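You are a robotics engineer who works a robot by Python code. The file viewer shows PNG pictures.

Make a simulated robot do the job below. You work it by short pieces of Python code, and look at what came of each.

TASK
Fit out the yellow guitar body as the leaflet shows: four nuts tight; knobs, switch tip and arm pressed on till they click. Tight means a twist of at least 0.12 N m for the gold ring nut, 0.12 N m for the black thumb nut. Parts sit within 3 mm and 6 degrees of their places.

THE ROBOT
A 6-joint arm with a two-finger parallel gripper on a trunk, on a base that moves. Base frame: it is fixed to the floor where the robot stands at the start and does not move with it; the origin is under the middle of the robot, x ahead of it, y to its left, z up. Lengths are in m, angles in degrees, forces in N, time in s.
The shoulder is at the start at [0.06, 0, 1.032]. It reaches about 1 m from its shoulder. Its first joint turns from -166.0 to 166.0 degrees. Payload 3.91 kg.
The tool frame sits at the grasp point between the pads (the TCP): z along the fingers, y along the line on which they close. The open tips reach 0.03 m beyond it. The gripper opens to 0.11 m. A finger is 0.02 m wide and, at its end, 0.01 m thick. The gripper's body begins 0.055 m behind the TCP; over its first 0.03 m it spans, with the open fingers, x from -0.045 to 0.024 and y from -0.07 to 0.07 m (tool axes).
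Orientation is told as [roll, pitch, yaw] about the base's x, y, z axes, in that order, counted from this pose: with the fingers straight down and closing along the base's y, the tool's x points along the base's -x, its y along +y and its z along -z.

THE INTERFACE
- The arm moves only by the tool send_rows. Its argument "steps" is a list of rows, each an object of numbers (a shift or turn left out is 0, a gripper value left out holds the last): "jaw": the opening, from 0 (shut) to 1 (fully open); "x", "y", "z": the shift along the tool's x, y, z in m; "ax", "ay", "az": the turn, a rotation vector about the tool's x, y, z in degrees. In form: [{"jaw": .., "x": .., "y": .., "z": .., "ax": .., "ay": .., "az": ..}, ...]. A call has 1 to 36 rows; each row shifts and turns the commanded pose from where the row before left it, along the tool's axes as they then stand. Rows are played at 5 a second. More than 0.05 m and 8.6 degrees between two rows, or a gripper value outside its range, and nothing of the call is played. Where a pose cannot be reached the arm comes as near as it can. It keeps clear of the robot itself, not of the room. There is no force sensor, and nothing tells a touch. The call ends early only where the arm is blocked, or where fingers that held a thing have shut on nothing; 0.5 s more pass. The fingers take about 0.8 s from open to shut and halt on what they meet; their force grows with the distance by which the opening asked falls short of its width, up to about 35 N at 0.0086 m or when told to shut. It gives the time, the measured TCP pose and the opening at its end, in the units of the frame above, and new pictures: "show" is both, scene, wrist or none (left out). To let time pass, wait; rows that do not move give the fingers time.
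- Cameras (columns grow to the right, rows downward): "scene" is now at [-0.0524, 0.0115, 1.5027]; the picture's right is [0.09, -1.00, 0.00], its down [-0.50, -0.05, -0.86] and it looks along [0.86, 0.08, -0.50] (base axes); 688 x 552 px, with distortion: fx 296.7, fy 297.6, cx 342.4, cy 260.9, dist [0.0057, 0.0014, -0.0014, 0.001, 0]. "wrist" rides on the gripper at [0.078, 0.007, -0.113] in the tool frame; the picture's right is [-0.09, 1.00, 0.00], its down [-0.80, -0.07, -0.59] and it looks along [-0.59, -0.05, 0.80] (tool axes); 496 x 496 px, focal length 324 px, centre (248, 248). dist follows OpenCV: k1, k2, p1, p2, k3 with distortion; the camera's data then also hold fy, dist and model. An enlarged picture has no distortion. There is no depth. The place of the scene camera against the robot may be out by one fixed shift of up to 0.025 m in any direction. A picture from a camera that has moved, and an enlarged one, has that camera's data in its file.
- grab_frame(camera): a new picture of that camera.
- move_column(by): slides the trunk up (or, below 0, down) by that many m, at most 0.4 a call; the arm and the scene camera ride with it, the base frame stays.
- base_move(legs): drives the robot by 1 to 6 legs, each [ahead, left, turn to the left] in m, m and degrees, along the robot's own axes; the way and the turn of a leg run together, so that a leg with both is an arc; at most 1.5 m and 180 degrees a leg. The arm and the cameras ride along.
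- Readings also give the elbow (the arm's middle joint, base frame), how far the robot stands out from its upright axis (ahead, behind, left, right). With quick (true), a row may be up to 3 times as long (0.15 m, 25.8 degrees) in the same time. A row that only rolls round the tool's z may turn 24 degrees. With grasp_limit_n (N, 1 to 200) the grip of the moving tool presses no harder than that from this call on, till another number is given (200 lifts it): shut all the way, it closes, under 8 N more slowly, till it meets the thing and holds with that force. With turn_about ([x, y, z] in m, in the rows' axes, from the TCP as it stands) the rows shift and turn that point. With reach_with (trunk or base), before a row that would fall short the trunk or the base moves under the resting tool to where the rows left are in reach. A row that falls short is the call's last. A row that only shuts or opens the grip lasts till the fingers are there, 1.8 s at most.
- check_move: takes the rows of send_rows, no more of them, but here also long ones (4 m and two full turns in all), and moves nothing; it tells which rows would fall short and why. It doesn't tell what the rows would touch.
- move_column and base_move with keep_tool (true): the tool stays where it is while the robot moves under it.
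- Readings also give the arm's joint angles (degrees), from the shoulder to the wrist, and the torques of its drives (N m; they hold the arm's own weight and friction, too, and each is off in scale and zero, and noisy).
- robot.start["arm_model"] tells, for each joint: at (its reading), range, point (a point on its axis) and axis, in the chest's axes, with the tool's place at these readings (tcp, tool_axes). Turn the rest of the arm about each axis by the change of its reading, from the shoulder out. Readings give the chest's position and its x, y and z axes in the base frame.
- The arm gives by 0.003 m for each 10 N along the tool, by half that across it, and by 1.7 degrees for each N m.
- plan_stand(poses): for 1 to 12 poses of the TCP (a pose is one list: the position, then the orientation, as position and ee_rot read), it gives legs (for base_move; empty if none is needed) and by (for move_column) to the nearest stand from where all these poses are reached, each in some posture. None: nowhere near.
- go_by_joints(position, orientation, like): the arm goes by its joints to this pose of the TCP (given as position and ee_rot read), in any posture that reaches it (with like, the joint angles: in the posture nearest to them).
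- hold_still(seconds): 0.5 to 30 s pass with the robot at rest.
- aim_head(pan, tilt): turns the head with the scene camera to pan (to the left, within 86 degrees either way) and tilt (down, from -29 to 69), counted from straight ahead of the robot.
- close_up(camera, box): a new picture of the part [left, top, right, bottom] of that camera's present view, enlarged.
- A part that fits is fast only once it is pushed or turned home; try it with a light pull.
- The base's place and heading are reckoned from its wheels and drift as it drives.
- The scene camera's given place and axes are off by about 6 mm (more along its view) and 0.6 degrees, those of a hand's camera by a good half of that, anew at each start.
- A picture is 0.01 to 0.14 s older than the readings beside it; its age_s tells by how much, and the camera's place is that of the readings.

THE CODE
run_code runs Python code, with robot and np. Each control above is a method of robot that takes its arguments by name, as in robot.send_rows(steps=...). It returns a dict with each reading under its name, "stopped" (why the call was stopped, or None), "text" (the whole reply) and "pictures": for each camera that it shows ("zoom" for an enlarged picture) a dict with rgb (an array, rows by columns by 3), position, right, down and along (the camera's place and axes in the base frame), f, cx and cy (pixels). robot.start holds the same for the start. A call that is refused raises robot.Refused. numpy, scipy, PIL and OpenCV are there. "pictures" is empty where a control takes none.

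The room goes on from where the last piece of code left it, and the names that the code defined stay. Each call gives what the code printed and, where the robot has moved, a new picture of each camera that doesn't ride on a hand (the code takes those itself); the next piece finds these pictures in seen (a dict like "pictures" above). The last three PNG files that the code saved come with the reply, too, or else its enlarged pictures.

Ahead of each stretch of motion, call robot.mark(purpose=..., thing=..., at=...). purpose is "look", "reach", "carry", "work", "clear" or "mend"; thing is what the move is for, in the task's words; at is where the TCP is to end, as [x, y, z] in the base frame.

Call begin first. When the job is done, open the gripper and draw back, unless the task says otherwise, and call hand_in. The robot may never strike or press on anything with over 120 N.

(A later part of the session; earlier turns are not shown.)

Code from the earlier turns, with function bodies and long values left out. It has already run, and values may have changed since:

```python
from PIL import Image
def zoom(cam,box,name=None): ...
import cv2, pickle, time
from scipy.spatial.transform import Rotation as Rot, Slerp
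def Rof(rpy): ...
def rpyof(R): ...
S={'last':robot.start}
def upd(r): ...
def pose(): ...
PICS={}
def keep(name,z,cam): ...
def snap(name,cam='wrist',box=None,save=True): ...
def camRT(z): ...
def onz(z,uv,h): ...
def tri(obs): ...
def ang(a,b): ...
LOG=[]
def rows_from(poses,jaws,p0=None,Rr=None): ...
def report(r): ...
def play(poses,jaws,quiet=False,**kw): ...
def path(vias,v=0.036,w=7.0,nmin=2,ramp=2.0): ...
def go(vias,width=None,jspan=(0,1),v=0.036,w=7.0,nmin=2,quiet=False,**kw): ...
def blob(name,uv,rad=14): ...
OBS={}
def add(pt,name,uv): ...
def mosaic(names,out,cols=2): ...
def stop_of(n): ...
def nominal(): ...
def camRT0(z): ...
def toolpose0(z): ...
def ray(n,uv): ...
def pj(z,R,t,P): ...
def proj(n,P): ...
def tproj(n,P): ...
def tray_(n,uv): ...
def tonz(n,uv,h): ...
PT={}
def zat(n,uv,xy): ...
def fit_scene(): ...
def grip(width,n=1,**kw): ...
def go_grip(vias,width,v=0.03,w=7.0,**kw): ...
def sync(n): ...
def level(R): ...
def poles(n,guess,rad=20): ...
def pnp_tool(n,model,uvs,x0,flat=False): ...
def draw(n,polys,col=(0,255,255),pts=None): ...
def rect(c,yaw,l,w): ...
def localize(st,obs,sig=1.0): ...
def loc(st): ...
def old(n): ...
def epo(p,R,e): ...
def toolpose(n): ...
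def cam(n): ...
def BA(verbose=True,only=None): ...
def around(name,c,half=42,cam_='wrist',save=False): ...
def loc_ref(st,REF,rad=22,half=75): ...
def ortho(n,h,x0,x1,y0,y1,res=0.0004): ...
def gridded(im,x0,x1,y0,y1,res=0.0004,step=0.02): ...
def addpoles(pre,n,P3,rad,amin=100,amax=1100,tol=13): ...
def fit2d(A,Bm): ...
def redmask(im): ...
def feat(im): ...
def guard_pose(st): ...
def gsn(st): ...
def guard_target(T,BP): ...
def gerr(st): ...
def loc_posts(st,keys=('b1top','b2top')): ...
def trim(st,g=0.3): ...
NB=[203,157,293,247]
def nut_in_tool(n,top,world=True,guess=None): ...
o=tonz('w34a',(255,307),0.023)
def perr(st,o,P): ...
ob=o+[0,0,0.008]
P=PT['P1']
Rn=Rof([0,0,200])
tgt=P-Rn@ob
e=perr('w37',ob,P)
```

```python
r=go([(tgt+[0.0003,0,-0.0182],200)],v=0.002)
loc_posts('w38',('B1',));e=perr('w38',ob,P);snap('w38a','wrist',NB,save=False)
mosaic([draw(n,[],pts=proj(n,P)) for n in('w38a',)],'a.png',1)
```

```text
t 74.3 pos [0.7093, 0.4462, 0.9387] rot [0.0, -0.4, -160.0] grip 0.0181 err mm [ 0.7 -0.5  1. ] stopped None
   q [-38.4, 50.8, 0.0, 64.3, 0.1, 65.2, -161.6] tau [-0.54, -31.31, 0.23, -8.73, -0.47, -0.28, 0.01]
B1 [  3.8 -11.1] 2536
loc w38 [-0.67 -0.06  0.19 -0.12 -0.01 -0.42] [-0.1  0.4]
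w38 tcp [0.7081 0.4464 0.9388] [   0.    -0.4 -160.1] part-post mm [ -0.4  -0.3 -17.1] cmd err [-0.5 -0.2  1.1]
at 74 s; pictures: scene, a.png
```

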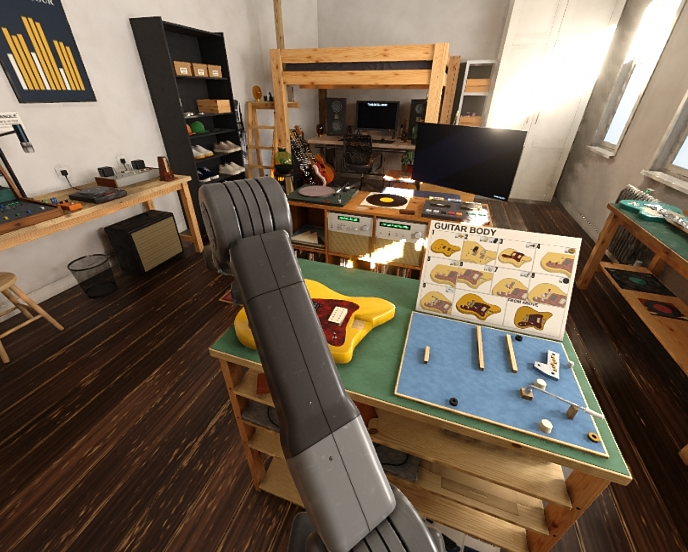

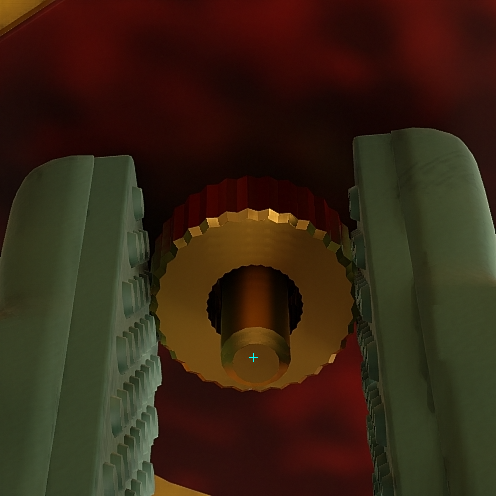

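```python
def twist(deg,o,dz=0.0,step=20.0,pre=[],post=[],quiet=False,**kw):
    """deg>0: clockwise from above, about the point o of the tool frame"""
    n=int(np.ceil(abs(deg)/step));rows=[dict(az=deg/n,**({'z':dz/n} if dz else {})) for i in range(n)]
    args=dict(kw);o=np.array([o[0],o[1],0.])
    if np.linalg.norm(o)>1e-5: args['turn_about']=[float(x) for x in o]
    try: r=robot.send_rows(steps=pre+rows+post,**args)
    except robot.Refused as ex:
        print('refused:',str(ex)[:200]);r=robot.send_rows(steps=pre+rows+post,quick=True,**args)
    upd(r)
    for row in pre+rows+post:
        c=S['cp']+S['cR']@o+S['cR']@np.array([row.get(k,0.) for k in 'xyz'])
        S['cR']=S['cR']@Rot.from_rotvec([0,0,row.get('az',0.)],degrees=True).as_matrix();S['cp']=c-S['cR']@o
        if 'jaw' in row: S['jaw']=row['jaw']
    LOG.append(dict(r={k:v for k,v in r.items() if k!='pictures'},cp=S['cp'].copy(),cR=S['cR'].copy()))
    if r['stopped']: print(r['text'])
    if not quiet: report(r)
    return r
robot.mark(purpose='work',thing='gold ring nut',at=[float(P[0]),float(P[1]),0.936])
r=twist(150,o+[0.0001,0,0],step=19)
snap('w39',save=False);e=perr('w39',ob,P);snap('w39a','wrist',NB,save=False)
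mosaic(['w39']+[draw(n,[],pts=proj(n,P)) for n in('w39a',)],'a.png',2)
```

```text
t 76.4 pos [0.7046, 0.4436, 0.9373] rot [0.2, 0.3, 50.0] grip 0.0181 err mm [ 0.1 -0.1 -0.4] stopped None
   q [-38.4, 50.2, 0.0, 65.5, 0.1, 64.6, -11.7] tau [-0.97, -32.03, 0.12, -9.48, -0.59, -0.48, 0.03]
w39 tcp [0.7042 0.4442 0.9375] [ 0.2  0.4 50. ] part-post mm [ -0.1   0.5 -18.5] cmd err [-0.3  0.5 -0.3]
at 76 s; pictures: scene, a.png
```

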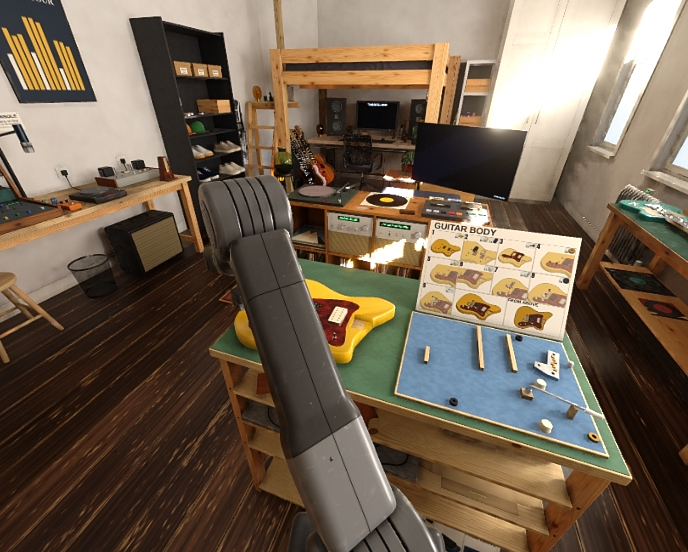

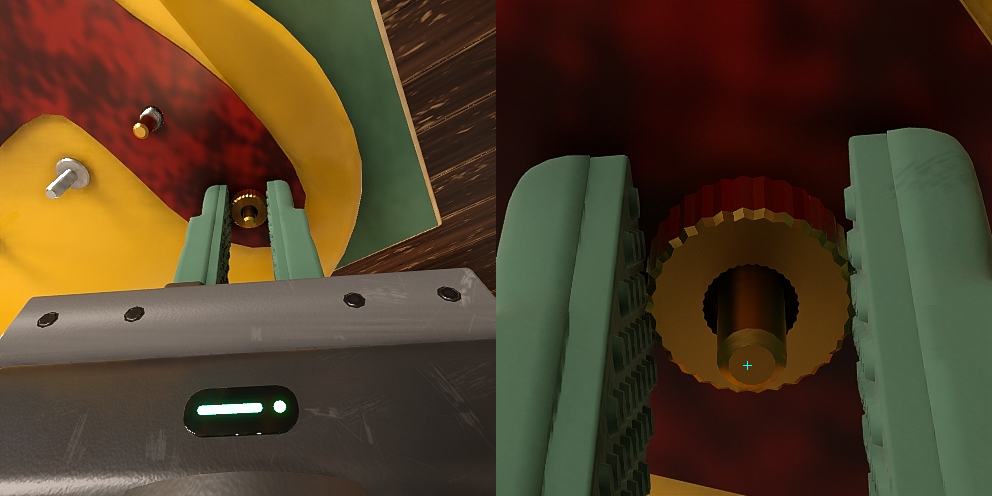

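```python
def tzat(n,uv,o):
    t,d=tray_(n,uv);return t+d*(o[0]-t[0])/d[0]
print(tzat('w38a',(256,363.5),o),tzat('w39a',(257,367),o))
for k in('P2','B1'): around('w39'+k,proj('w39',PT[k]))
r=twist(178,o+[0.0001,0,0],dz=0.001,step=20)
snap('w40',save=False);e=perr('w40',ob,P);snap('w40a','wrist',NB,save=False)
def crop(n,box=(130,160,380,410),k=2,g=0.6):
    im=PICS[n]['rgb'][box[1]:box[3],box[0]:box[2]];im=(255*(im/255.)**g).astype(np.uint8);return cv2.resize(im,None,fx=k,fy=k,interpolation=cv2.INTER_CUBIC)
mosaic([crop(n) for n in('w38a','w39a','w40a')],'a.png',3)
```

```text
[-0.0027  0.      0.0135] [-0.0027  0.0001  0.0129]
t 78.6 pos [0.7086, 0.4469, 0.9376] rot [-0.1, -0.2, -128.0] grip 0.0181 err mm [ 0.8 -0.9  0.9] stopped None
   q [-38.5, 50.8, 0.0, 64.6, 0.1, 64.8, 166.4] tau [-0.33, -31.06, 0.22, -7.83, -0.44, -0.15, 0.01]
w40 tcp [0.7076 0.4471 0.9368] [  -0.1   -0.2 -128. ] part-post mm [  0.1  -0.8 -19.1] cmd err [-0.1 -0.7  0.1]
at 79 s; pictures: scene, a.png
```

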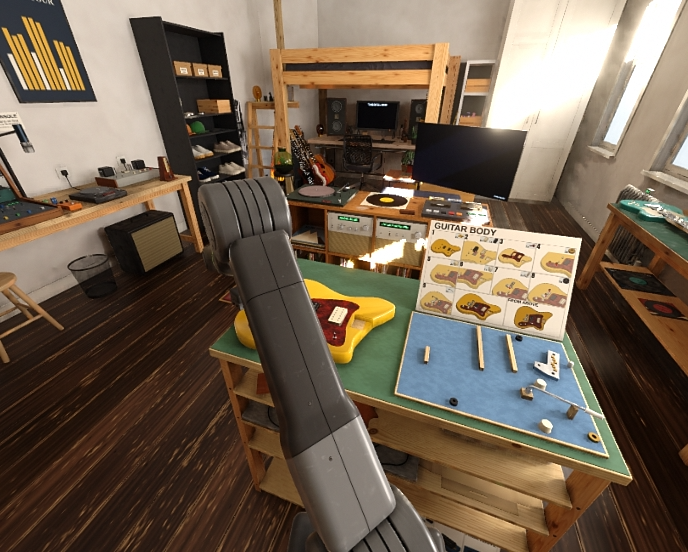

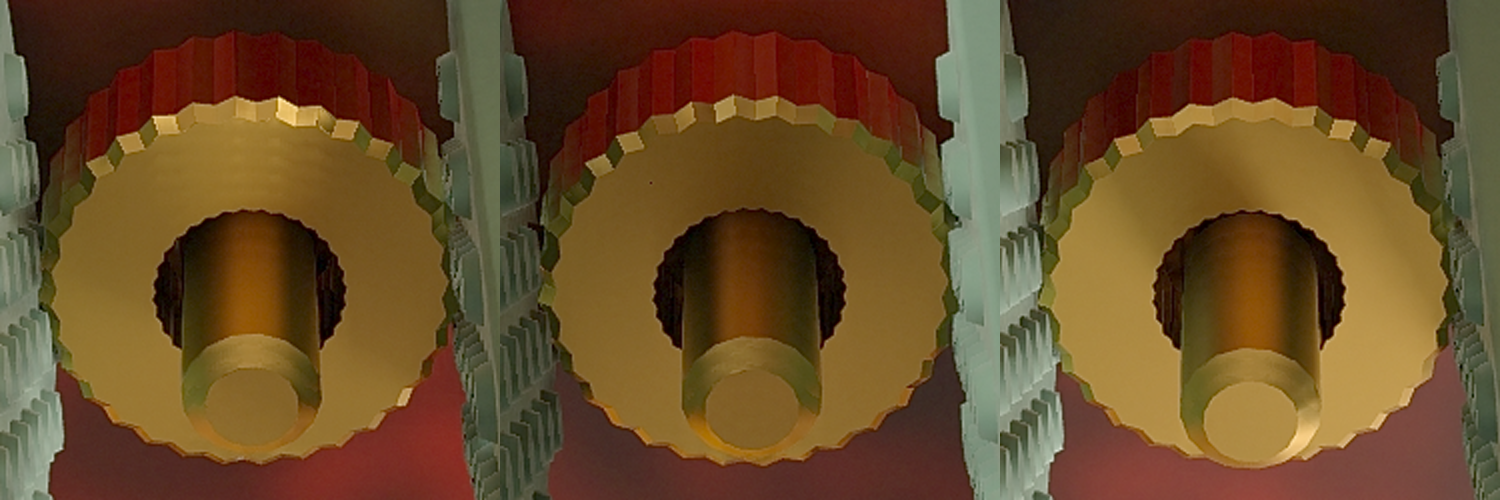

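```python
def spin(deg,p_end,step=23.0):
    n=int(np.ceil(abs(deg)/step));p0,Rs=S['cp'].copy(),S['cR'].copy()
    return [(p0+(np.array(p_end)-p0)*(i+1)/n,Rs@Rot.from_rotvec([0,0,deg*(i+1)/n],degrees=True).as_matrix()) for i in range(n)]
def playq(ps,js,**kw):
    try: return play(ps,js,**kw)
    except robot.Refused as ex:
        print('refused:',str(ex)[:200]);return play(ps,js,quick=True,**kw)
def rewind(p_end,j7=-163,width=0.028,**kw):
    deg=j7-S['last']['joint angles'][6];q=(S['cp'],S['cR']);ps=spin(deg,p_end)
    return playq([q]+ps+[ps[-1]],[width/0.11]+[None]*len(ps)+[0.0],**kw)
AX=np.array([P[0]-0.0001,P[1]-0.0001,0.9378])
r=rewind(AX,grasp_limit_n=20)
snap('w41',save=False);snap('w41a','wrist',NB,save=False);perr('w41',np.zeros(3),P)
mosaic([crop('w41a')],'a.png',1)
```

```text
t 84.4 pos [0.7057, 0.4463, 0.9374] rot [0.1, -0.1, -158.6] grip 0.0174 err mm [ 0.   0.7 -0.4] stopped None
   q [-38.5, 50.3, 0.0, 65.2, 0.0, 64.5, -162.9] tau [-1.01, -32.71, 0.27, -8.87, -0.43, -0.28, 0.02]
w41 tcp [0.7057 0.4463 0.9378] [   0.1   -0.1 -158.6] part-post mm [-0.1  0.6 12.8] cmd err [-0.   0.7 -0. ]
at 84 s; pictures: scene, a.png
```

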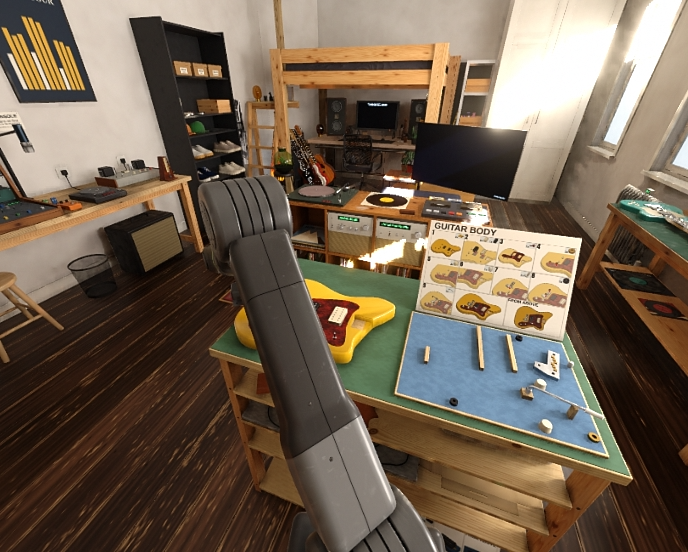

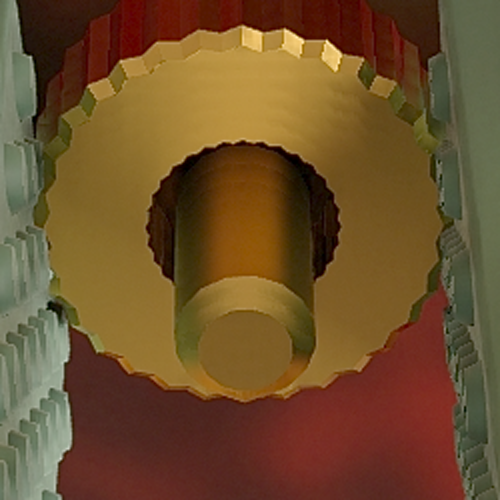

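```python
r=twist(328,[0.0002,0],dz=0.0011,step=20,grasp_limit_n=13)
snap('w42',save=False);snap('w42a','wrist',NB,save=False);perr('w42',np.zeros(3),P)
CB_=(127,130,377,380)
mosaic([crop(n,CB_) for n in('w41a','w42a')],'a.png',2)
```

```text
t 88.3 pos [0.7061, 0.4451, 0.9369] rot [0.1, 0.0, -126.9] grip 0.017 err mm [ 0.3 -0.4  0.2] stopped None
   q [-38.5, 50.4, 0.0, 65.3, 0.0, 64.3, 165.4] tau [-1.21, -31.56, 0.22, -7.85, -0.39, -0.53, -0.03]
w42 tcp [0.706  0.4453 0.9369] [   0.    -0.1 -126.9] part-post mm [ 0.2 -0.4 11.9] cmd err [ 0.3 -0.2  0.2]
at 88 s; pictures: scene, a.png
```

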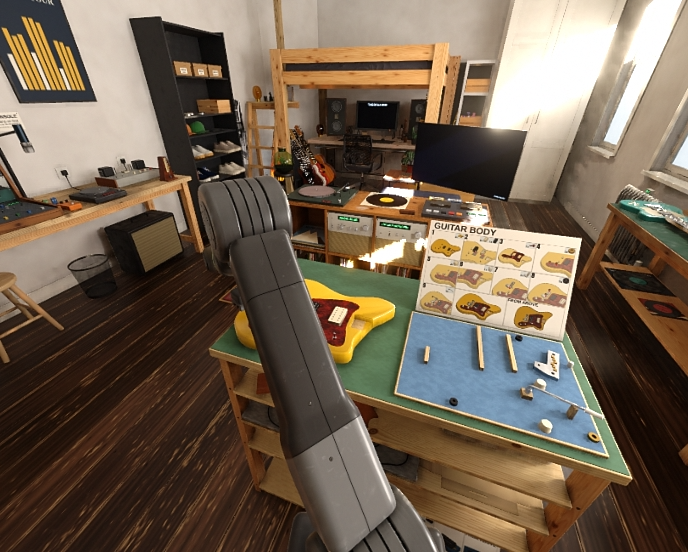

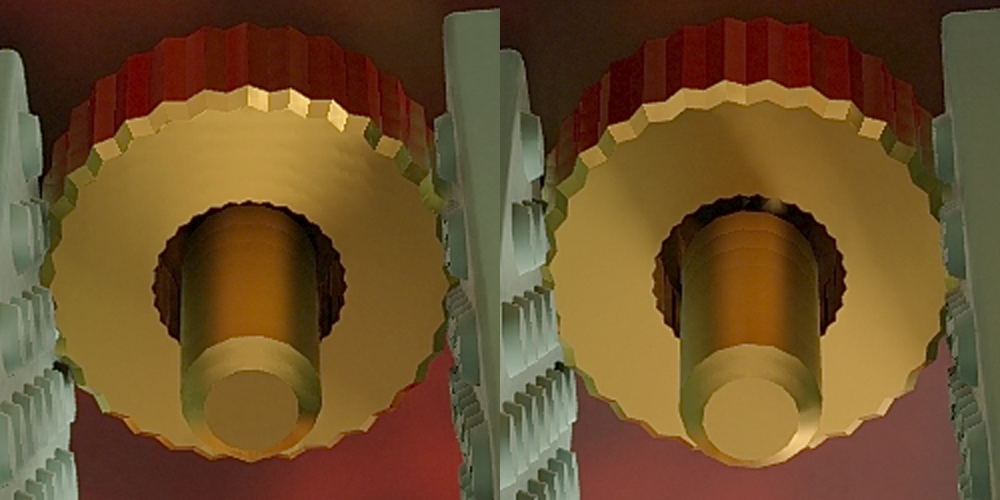

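```python
r=rewind([S['cp'][0],S['cp'][1],0.9368],grasp_limit_n=16)
snap('w43a','wrist',NB,save=False);names=['w43a'];K=44
while S['last']['joint angles'][6]<110:
    r=twist(54,[0.0003,0],dz=0.00015,step=18)
    snap(f'w{K}a','wrist',NB,save=False);names.append(f'w{K}a');K+=1
    if r['joint torques'][6]>0.13 or r['stopped']: break
mosaic([crop(n,CB_) for n in names[-6:]],'a.png',3)
```

```text
t 93.3 pos [0.7063, 0.4455, 0.9366] rot [-0.1, -0.3, -158.1] grip 0.0179 err mm [ 0.5 -0.  -0.2] stopped None
   q [-38.4, 50.5, 0.0, 65.2, 0.2, 64.5, -163.6] tau [0.46, -32.26, 0.15, -8.46, -0.67, 0.09, 0.01]
t 94.5 pos [0.7065, 0.4455, 0.9365] rot [0.0, -0.3, 147.8] grip 0.0172 err mm [ 0.7 -0.3 -0.1] stopped None
   q [-38.4, 50.5, 0.0, 65.1, 0.4, 64.5, -109.6] tau [-0.02, -32.99, 0.12, -8.22, -0.75, 0.02, -0.04]
t 95.8 pos [0.7066, 0.4468, 0.9366] rot [0.1, 0.0, 93.6] grip 0.0172 err mm [0.6 0.9 0.1] stopped None
   q [-38.4, 50.5, 0.0, 65.2, 0.2, 64.3, -55.2] tau [-1.34, -32.46, 0.22, -9.15, -0.42, -0.23, 0.05]
t 96.7 pos [0.7067, 0.4469, 0.9364] rot [0.2, 0.4, 39.9] grip 0.0172 err mm [0.4 1.1 0. ] stopped None
   q [-38.5, 50.6, 0.0, 65.0, 0.1, 64.7, -1.4] tau [-1.23, -32.93, 0.19, -8.94, -0.47, -0.34, 0.06]
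t 98.4 pos [0.7066, 0.4468, 0.9363] rot [-0.2, 0.4, -14.2] grip 0.0172 err mm [0.3 1.2 0.1] stopped None
   q [-38.4, 50.5, 0.0, 65.2, 0.2, 64.4, 52.6] tau [0.26, -35.24, 0.22, -8.95, -0.88, -0.01, 0.02]
t 99.4 pos [0.7067, 0.4467, 0.9361] rot [-0.3, 0.4, -68.1] grip 0.0172 err mm [0.6 1.4 0. ] stopped None
   q [-38.3, 50.4, 0.0, 65.3, 0.5, 64.3, 106.4] tau [0.73, -37.55, 0.23, -9.83, -1.03, -0.03, 0.0]
t 100.4 pos [0.7068, 0.446, 0.9358] rot [-0.5, -0.2, -122.2] grip 0.0172 err mm [ 0.9  0.6 -0.1] stopped None
   q [-38.3, 50.5, 0.0, 65.2, 0.4, 64.5, 160.4] tau [0.47, -37.66, 0.22, -10.09, -1.19, -0.17, -0.02]
at 100 s; pictures: scene, a.png
```

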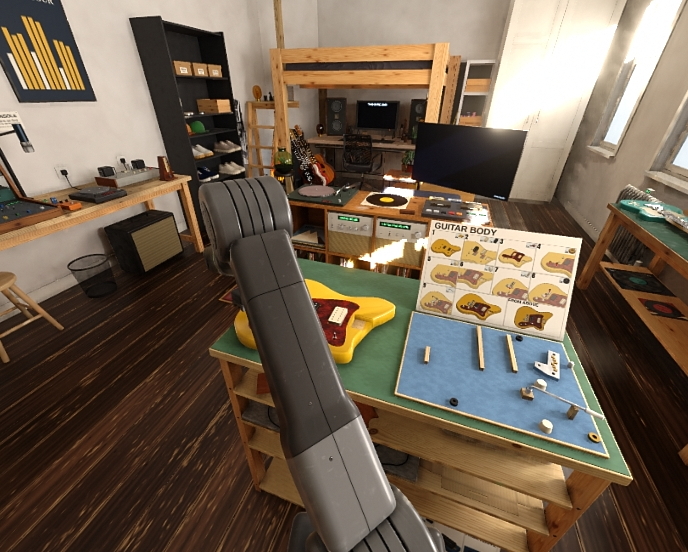

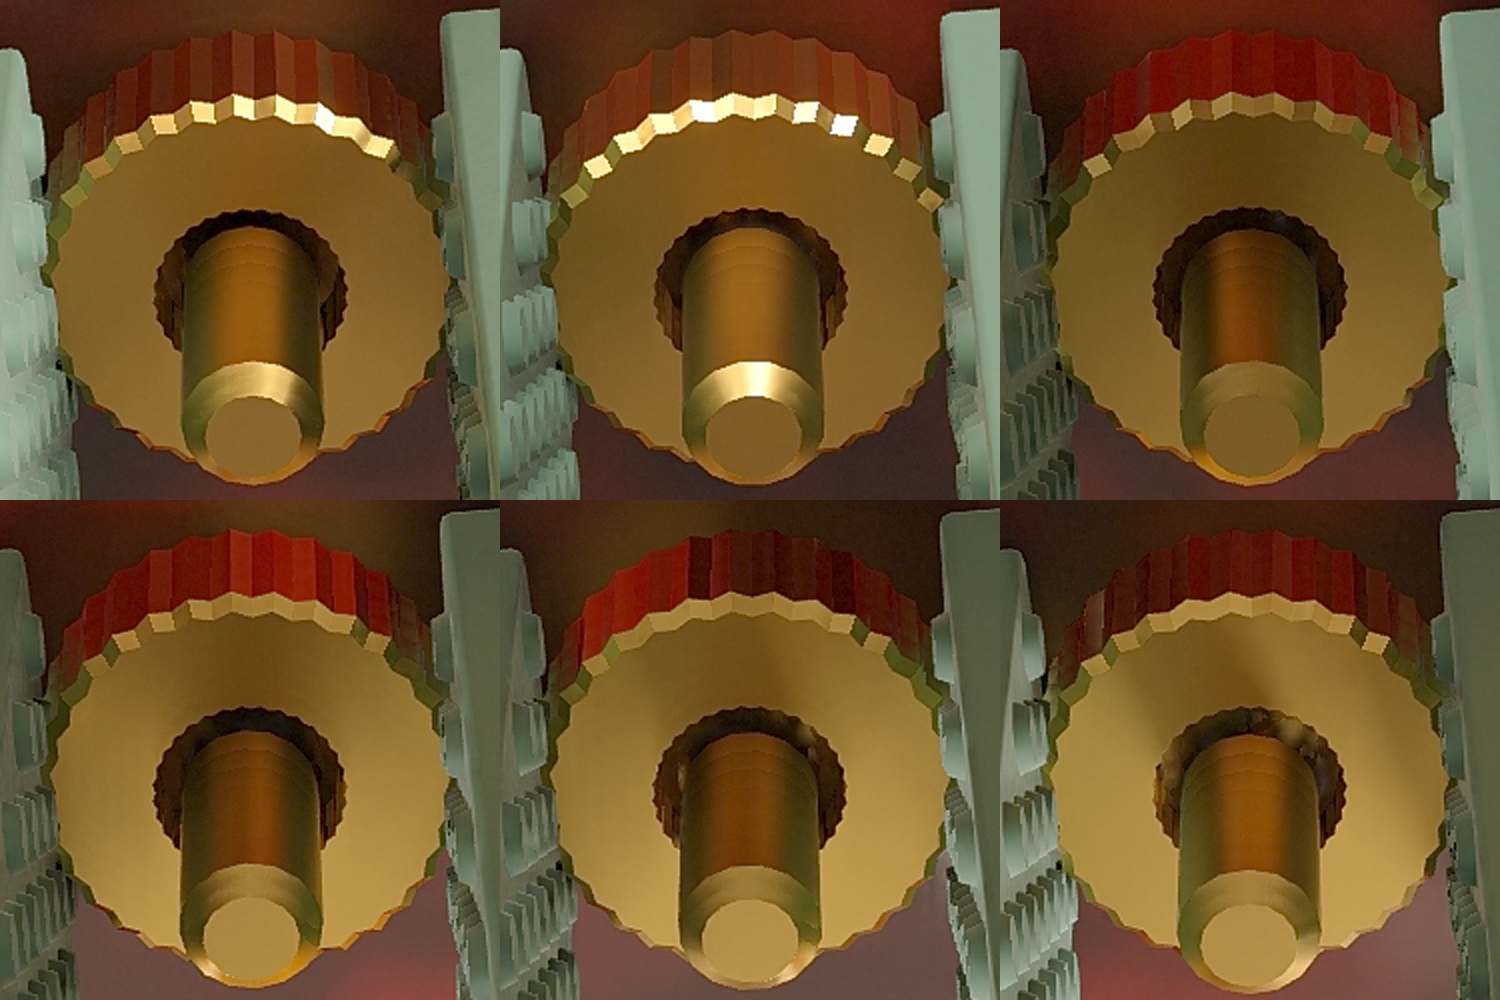

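```python
r=rewind([S['cp'][0]+0.0002,S['cp'][1]+0.0003,0.9364],grasp_limit_n=16)
snap(f'w{K}a','wrist',NB,save=False);names=[f'w{K}a'];K+=1
while S['last']['joint angles'][6]<110:
    r=twist(54,[0.0002,0],dz=0.00019,step=18)
    snap(f'w{K}a','wrist',NB,save=False);names.append(f'w{K}a');K+=1
    if r['joint torques'][6]>0.13 or r['stopped']: break
mosaic([crop(n,CB_) for n in names[-6:]],'a.png',3)
```

```text
t 106.0 pos [0.7066, 0.4459, 0.9377] rot [-0.1, -0.3, -158.8] grip 0.0176 err mm [0.5 0.2 1.3] stopped None
   q [-38.4, 50.5, 0.0, 65.1, 0.2, 64.6, -163.0] tau [0.81, -30.11, 0.07, -7.44, -0.64, -0.05, -0.04]
t 107.2 pos [0.7065, 0.4455, 0.9373] rot [0.0, -0.4, 147.1] grip 0.0169 err mm [ 0.4 -0.4  1.1] stopped None
   q [-38.3, 50.4, 0.0, 65.2, 0.4, 64.3, -109.0] tau [0.59, -30.24, 0.19, -7.63, -0.65, 0.13, -0.01]
t 108.2 pos [0.7072, 0.4453, 0.9361] rot [0.2, 0.1, 93.0] grip 0.0169 err mm [ 0.9 -0.6  0.1] stopped None
   q [-38.5, 50.6, 0.0, 65.1, 0.1, 64.5, -54.7] tau [-0.35, -30.49, 0.23, -8.21, -0.37, -0.33, 0.1]
t 109.4 pos [0.7067, 0.4463, 0.9361] rot [0.1, 0.4, 39.5] grip 0.0178 err mm [0.3 0.4 0.3] stopped None
   q [-38.4, 50.7, 0.0, 64.9, 0.1, 64.7, -1.1] tau [0.48, -30.85, 0.21, -7.38, -0.52, 0.12, -0.17]
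t 110.8 pos [0.7069, 0.4458, 0.9358] rot [-0.1, 0.4, -14.7] grip 0.017 err mm [0.4 0.1 0.2] stopped None
   q [-38.3, 50.6, 0.0, 65.1, 0.3, 64.5, 52.9] tau [0.55, -32.96, 0.22, -7.78, -0.71, -0.07, -0.02]
t 112.0 pos [0.7068, 0.4461, 0.9344] rot [-0.2, 0.1, -68.7] grip 0.0173 err mm [ 0.5  0.5 -1.1] stopped None
   q [-38.4, 50.6, 0.0, 65.2, 0.2, 64.4, 107.0] tau [0.14, -32.92, 0.27, -8.87, -0.63, -0.24, 0.08]
t 113.0 pos [0.7064, 0.4459, 0.9339] rot [-0.2, 0.0, -122.6] grip 0.0182 err mm [ 0.2  0.3 -1.4] stopped None
   q [-38.3, 50.5, 0.0, 65.4, 0.3, 64.2, 160.8] tau [0.78, -32.68, 0.11, -8.48, -0.81, -0.17, 0.16]
at 113 s; pictures: scene, a.png
```

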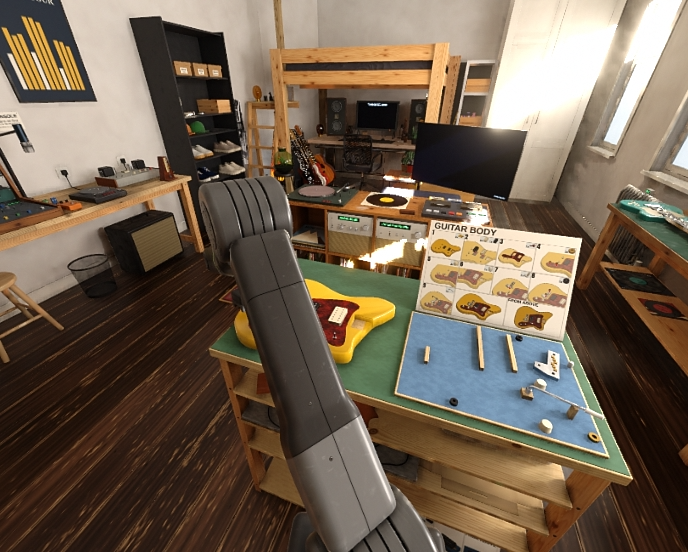

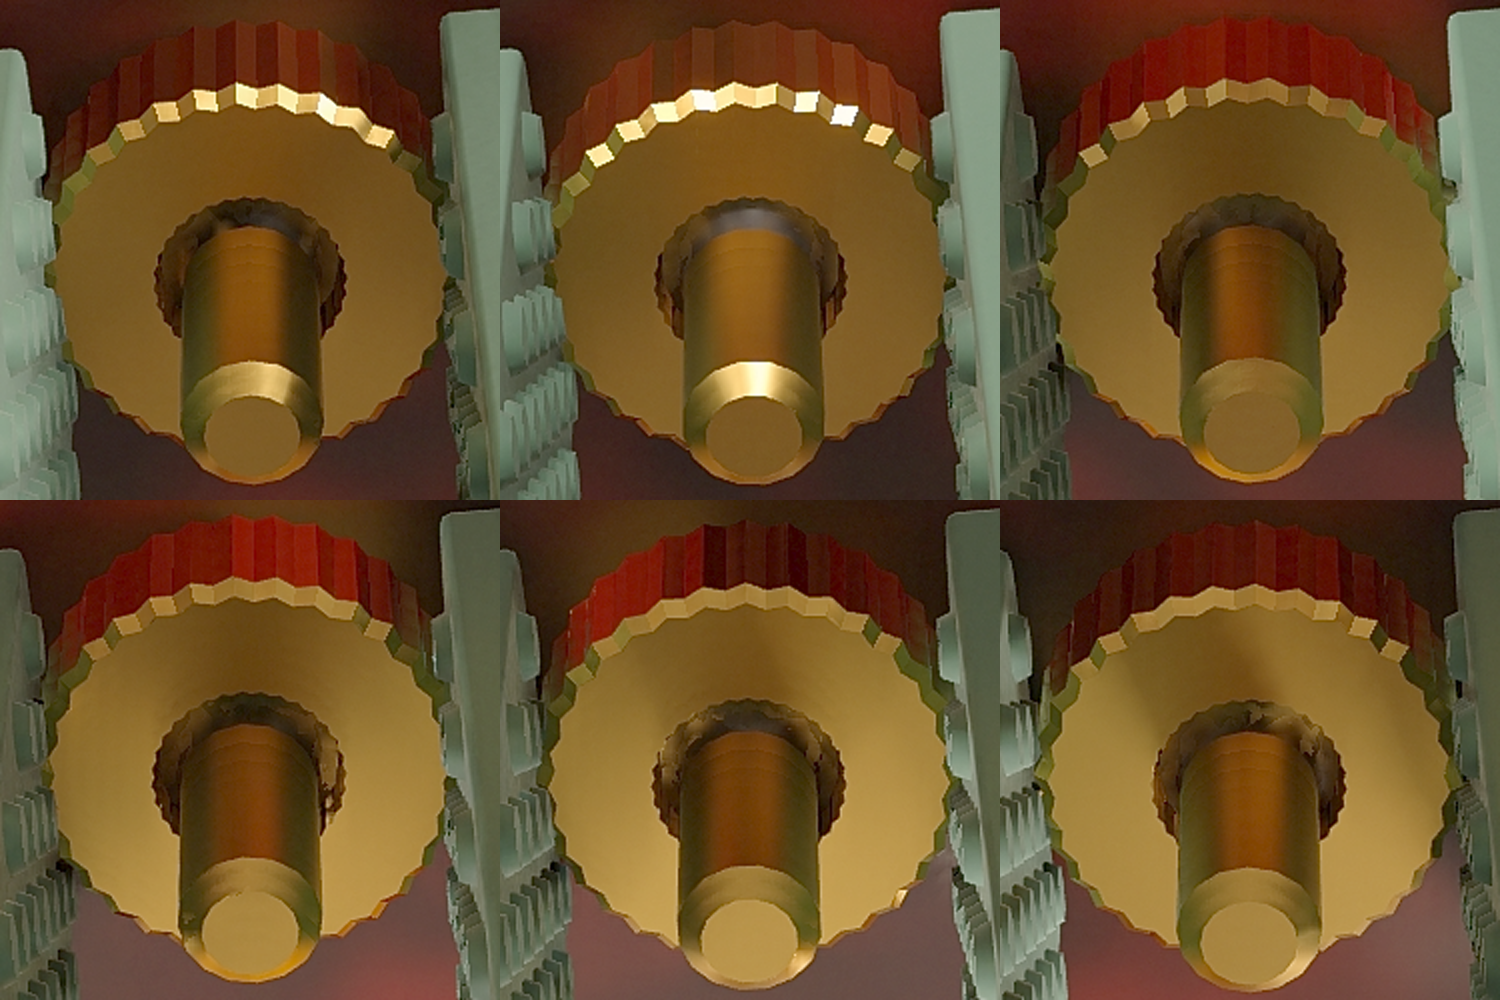

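```python
r=twist(9.5,[0.0002,0],step=5,grasp_limit_n=28,pre=[{'jaw':0.0}])
snap(f'w{K}a','wrist',NB,save=False);names.append(f'w{K}a');K+=1
mosaic([crop(n,CB_) for n in names[-2:]],'a.png',2)
t7=np.array([L['r']['joint torques'][6] for L in LOG[:33]]);print(t7.mean(),t7.std())
```

```text
t 114.0 pos [0.7065, 0.4462, 0.9339] rot [-0.3, -0.3, -131.9] grip 0.0176 err mm [ 0.4  0.6 -1.4] stopped None
   q [-38.4, 50.6, 0.0, 65.2, 0.3, 64.4, 170.2] tau [0.27, -32.46, 0.14, -8.56, -0.69, 0.0, 0.17]
0.012121212121212121 0.04088102291888497
at 114 s; pictures: scene, a.png
```

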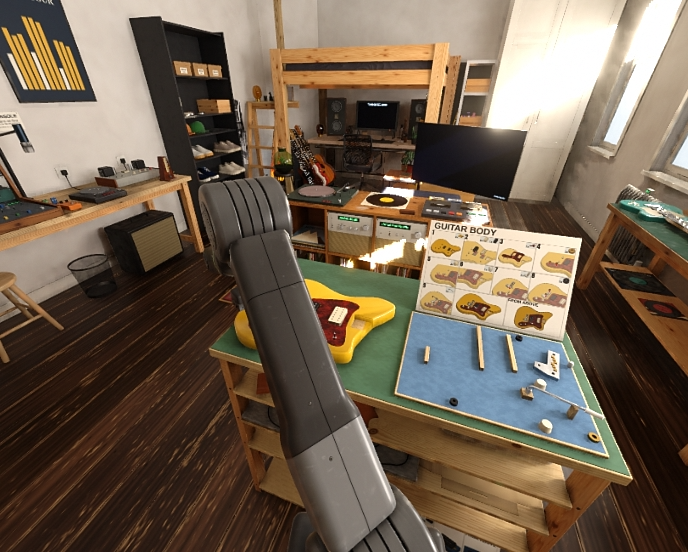

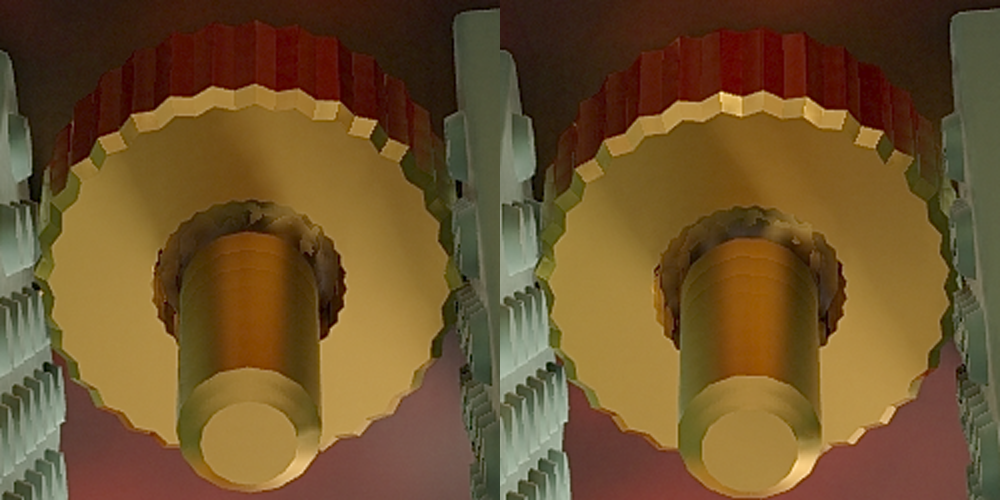

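```python
r=rewind([S['cp'][0]+0.0001,S['cp'][1]+0.0002,0.9358],j7=80,width=0.026,grasp_limit_n=33)
snap(f'w{K}a','wrist',NB,save=False);names=[f'w{K}a'];K+=1
for i in range(4):
    r=twist(8,[0.0002,0],step=8)
    snap(f'w{K}a','wrist',NB,save=False);names.append(f'w{K}a');K+=1
    if r['joint torques'][6]>0.26 or r['stopped']: break
mosaic([crop(n,CB_) for n in names[-6:]],'a.png',3)
```

```text
t 116.5 pos [0.7058, 0.4457, 0.935] rot [-0.4, 0.0, -41.9] grip 0.0175 err mm [-0.4 -0.1 -0.8] stopped None
   q [-38.5, 50.7, 0.0, 65.1, 0.0, 64.4, 80.4] tau [0.71, -33.55, 0.22, -7.93, -0.62, -0.05, 0.0]
t 117.1 pos [0.7059, 0.4454, 0.935] rot [-0.3, 0.2, -49.8] grip 0.0176 err mm [-0.3 -0.4 -0.8] stopped None
   q [-38.4, 50.6, 0.0, 65.2, 0.3, 64.3, 88.0] tau [-0.03, -32.75, 0.18, -7.96, -0.66, -0.08, 0.03]
t 117.6 pos [0.7059, 0.4453, 0.9349] rot [-0.4, 0.3, -57.9] grip 0.0168 err mm [-0.3 -0.5 -0.9] stopped None
   q [-38.3, 50.6, 0.0, 65.2, 0.3, 64.3, 96.2] tau [0.33, -32.6, 0.23, -8.09, -0.68, 0.01, -0.02]
t 118.1 pos [0.706, 0.4452, 0.935] rot [-0.3, 0.1, -65.6] grip 0.0166 err mm [-0.2 -0.5 -0.8] stopped None
   q [-38.3, 50.7, 0.0, 65.2, 0.4, 64.4, 103.6] tau [0.72, -32.61, 0.23, -8.27, -0.56, 0.02, 0.27]
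at 118 s; pictures: scene, a.png
```

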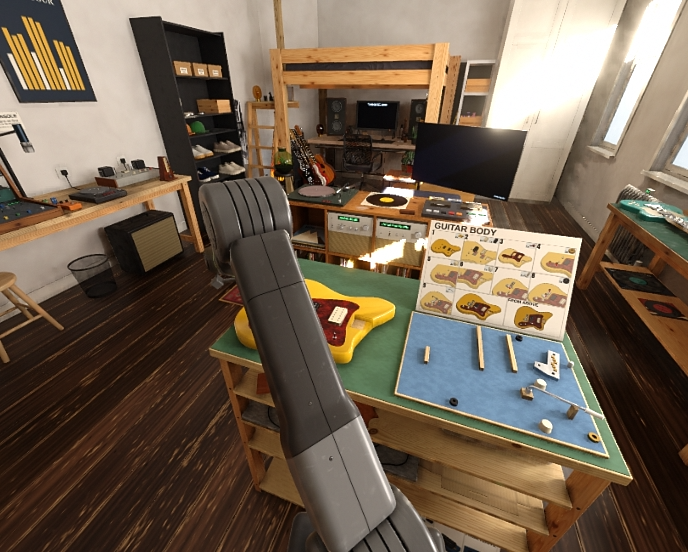

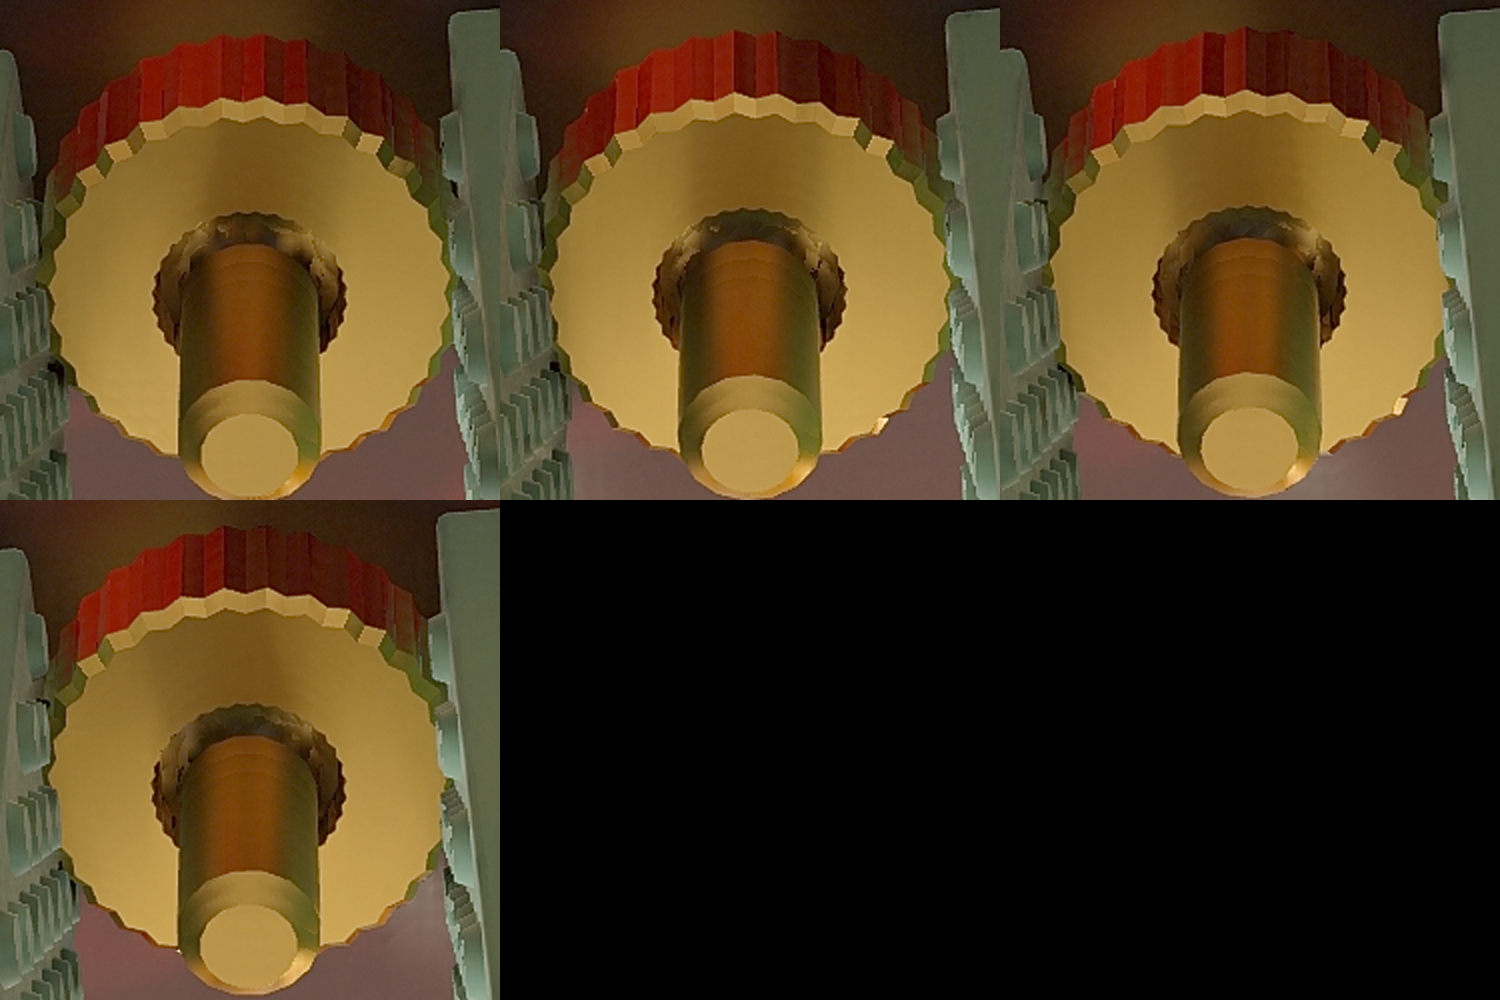

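```python
fit_scene()
for k,a,b in [('armtip',(535,373),(491,386)),('armsleeve',(460,341),(417,352)),('armbend',(218,243),(180,249)),('tiptop',(467,143),(356,143)),('knob2',(289,232),(226,232)),('tn2',(231,32),(129,32)),('brA',(389,110),(279,108)),('brB',(361,196),(276,192)),('brC',(298,158),(214,156))]:
    print(k,tri([('s7tray2',a),('s16tray2',b)]))
N1=PT['gold1'].copy();N1[2]=0.876
a=onz('s16tray2',(502,540),0.870);b=onz('s16tray2',(437,380),0.870);d=(b-a)/np.linalg.norm(b-a);print(ang(a,b),np.cross(d,N1-a)[2])
robot.mark(purpose='clear',thing='gold ring nut',at=[0.706,0.446,0.975])
q=(S['cp'],S['cR']);ps=path([(S['cp']+[0,0,0.036],None)],v=0.025)
r=play([q]+ps,[0.034/0.11]+[None]*len(ps))
around('w70P1',(248,165),60)
robot.mark(purpose='reach',thing='gold ring nut',at=[float(N1[0]),float(N1[1]),0.90])
r=go([((0.62,0.15,0.995),-5),((N1[0]+0.008,N1[1]+0.03,0.985),70),((N1[0],N1[1],0.958),76)],w=7.8,v=0.042)
snap('w71');around('w71a',proj('w71',N1),50);snap('s71body','scene',[240,295,300,343])
mosaic(['w70P1',draw('w71a',[],pts=proj('w71a',N1))],'a.png')
```

```text
scene [-8.7 14.8 -7.7 -3.9 -3.4 -0.6] [('tn1', [0.4, -0.2]), ('gh1', [0.5, -0.9]), ('bp0', [0.2, 0.1]), ('bp6', [0.2, 0.0]), ('swtop', [0.2, 1.2]), ('cavN_a', [0.3, 0.1]), ('gh2', [0.2, -0.9]), ('cavN_b', [-0.3, 0.4]), ('cavN_d', [0.3, 0.6]), ('cavB_a', [0.3, 0.0]), ('cavB_d', [0.1, 0.4]), ('cavB_b', [-0.5, -0.1]), ('knob1', [1.1, 0.4]), ('knob1', [-0.5, 0.8]), ('gold1', [-0.7, 0.3]), ('gold1', [-0.3, -0.4]), ('kB_a', [-0.6, -1.1]), ('kB_b', [-0.8, -0.6]), ('b1top', [-0.0, 0.3]), ('b1top', [-0.7, -0.2]), ('b2top', [0.5, 0.2]), ('b2top', [-0.4, -0.4]), ('sw', [-1.5, -1.4]), ('pot1', [1.5, 0.8]), ('pot2', [0.6, 0.5])]
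armtip (array([ 0.4919, -0.3544,  0.9099]), array([0.0001, 0.0001]))
armsleeve (array([ 0.507 , -0.3304,  0.9095]), array([0.0002, 0.0002]))
armbend (array([ 0.5611, -0.2468,  0.9034]), array([0.0001, 0.0001]))
tiptop (array([ 0.6602, -0.3945,  0.8863]), array([0.0001, 0.0001]))
knob2 (array([ 0.5903, -0.2896,  0.8849]), array([0.0003, 0.0003]))
tn2 (array([ 0.7527, -0.307 ,  0.8756]), array([0.0004, 0.0004]))
brA (array([ 0.691 , -0.3692,  0.8789]), array([0.0003, 0.0003]))
brB (array([ 0.6252, -0.3347,  0.8791]), array([0.0003, 0.0003]))
brC (array([ 0.6485, -0.3116,  0.8797]), array([0., 0.]))
-13.21241397627766 0.012599770167953241
t 119.9 pos [0.7058, 0.4457, 0.9717] rot [-0.4, 0.2, -66.0] grip 0.0338 err mm [-0.4 -0.  -0.1] stopped None
   q [-38.3, 48.1, 0.0, 63.4, 0.3, 68.8, 104.2] tau [0.51, -32.48, 0.12, -8.64, -0.69, 0.07, -0.03]
t 125.3 pos [0.4728, -0.339, 0.9569] rot [0.4, 0.0, 76.0] grip 0.0338 err mm [ 1.9  0.  -1.1] stopped None
   q [51.7, 41.5, 0.0, 78.6, -0.3, 60.1, -127.6] tau [0.14, -28.45, 0.27, -7.67, -0.72, -0.06, 0.07]
at 125 s; pictures: scene, w71.png, s71body.png, a.png
```

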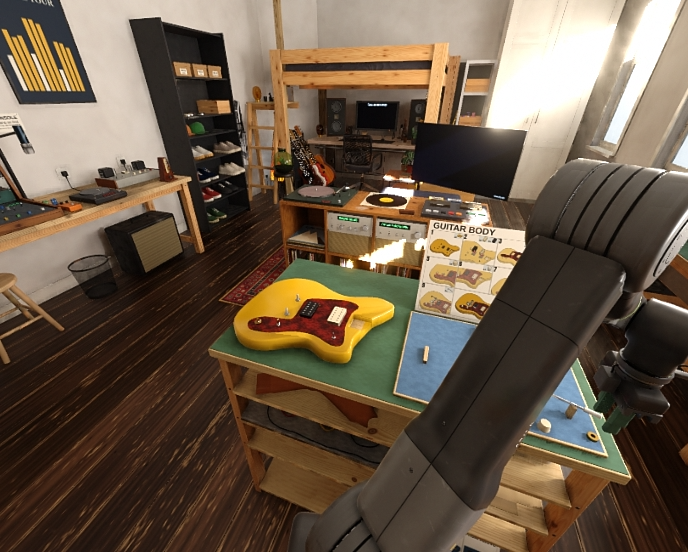

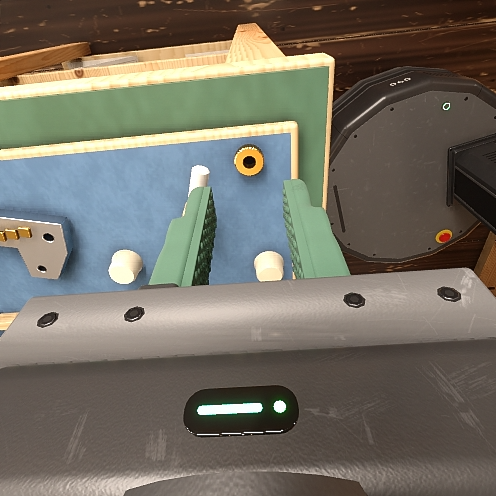

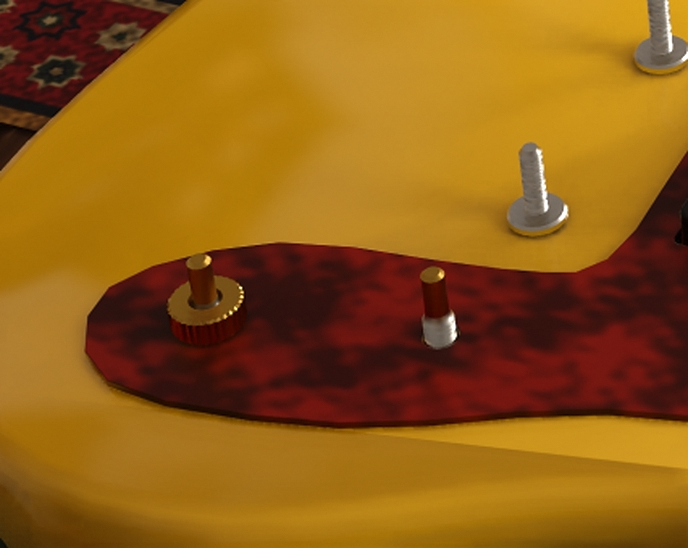

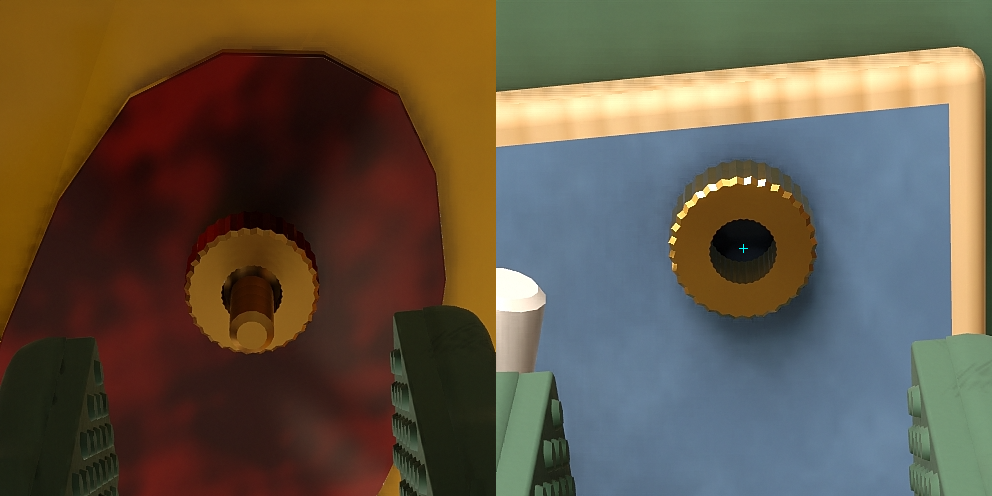

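```python
add('gold1','w71a',(247,251.5))
around('s71a',proj('s71body',N1)*0+np.array([593,437]),24,'scene');around('w71b',(200,180));around('w71c',(40,245),50);around('w71d',(126,266));around('w71e',(268,266))
N1=onz('w71a',(247,251.5),0.876);print(N1)
for h in (0.868,0.870,0.872):
    a=onz('w71a',(0,146),h);b=onz('w71a',(452,103),h);d=(b-a)/np.linalg.norm(b-a);a2=onz('w71a',(0,92),h);print(h,np.cross(d,N1-a)[2],np.cross(d,N1-a2)[2],b)
im=PICS['s71a']['rgb'].copy()
for h,col in ((0.868,(0,255,255)),(0.872,(255,0,255))):
    im=draw(im,[proj('s71a',[onz('w71a',(0,146),h),onz('w71a',(452,103),h)])],col)
mosaic([draw(im,[],pts=proj('s71a',N1))],'a.png',1);mosaic(['w71b','w71c','w71d','w71e'],'b.png')
Image.fromarray(np.hstack([PICS['w23f']['rgb'],PICS['w4c']['rgb']])).save('c.png')
```

```text
[ 0.4711 -0.3386  0.876 ]
0.868 -0.01371461727775333 -0.020359755967982264 [ 0.4414 -0.3454  0.868 ]
0.87 -0.01434019993953569 -0.02092041079443395 [ 0.4415 -0.346   0.87  ]
0.872 -0.014965782601318069 -0.021481065620885625 [ 0.4416 -0.3467  0.872 ]
at 125 s; pictures: a.png, b.png, c.png
```

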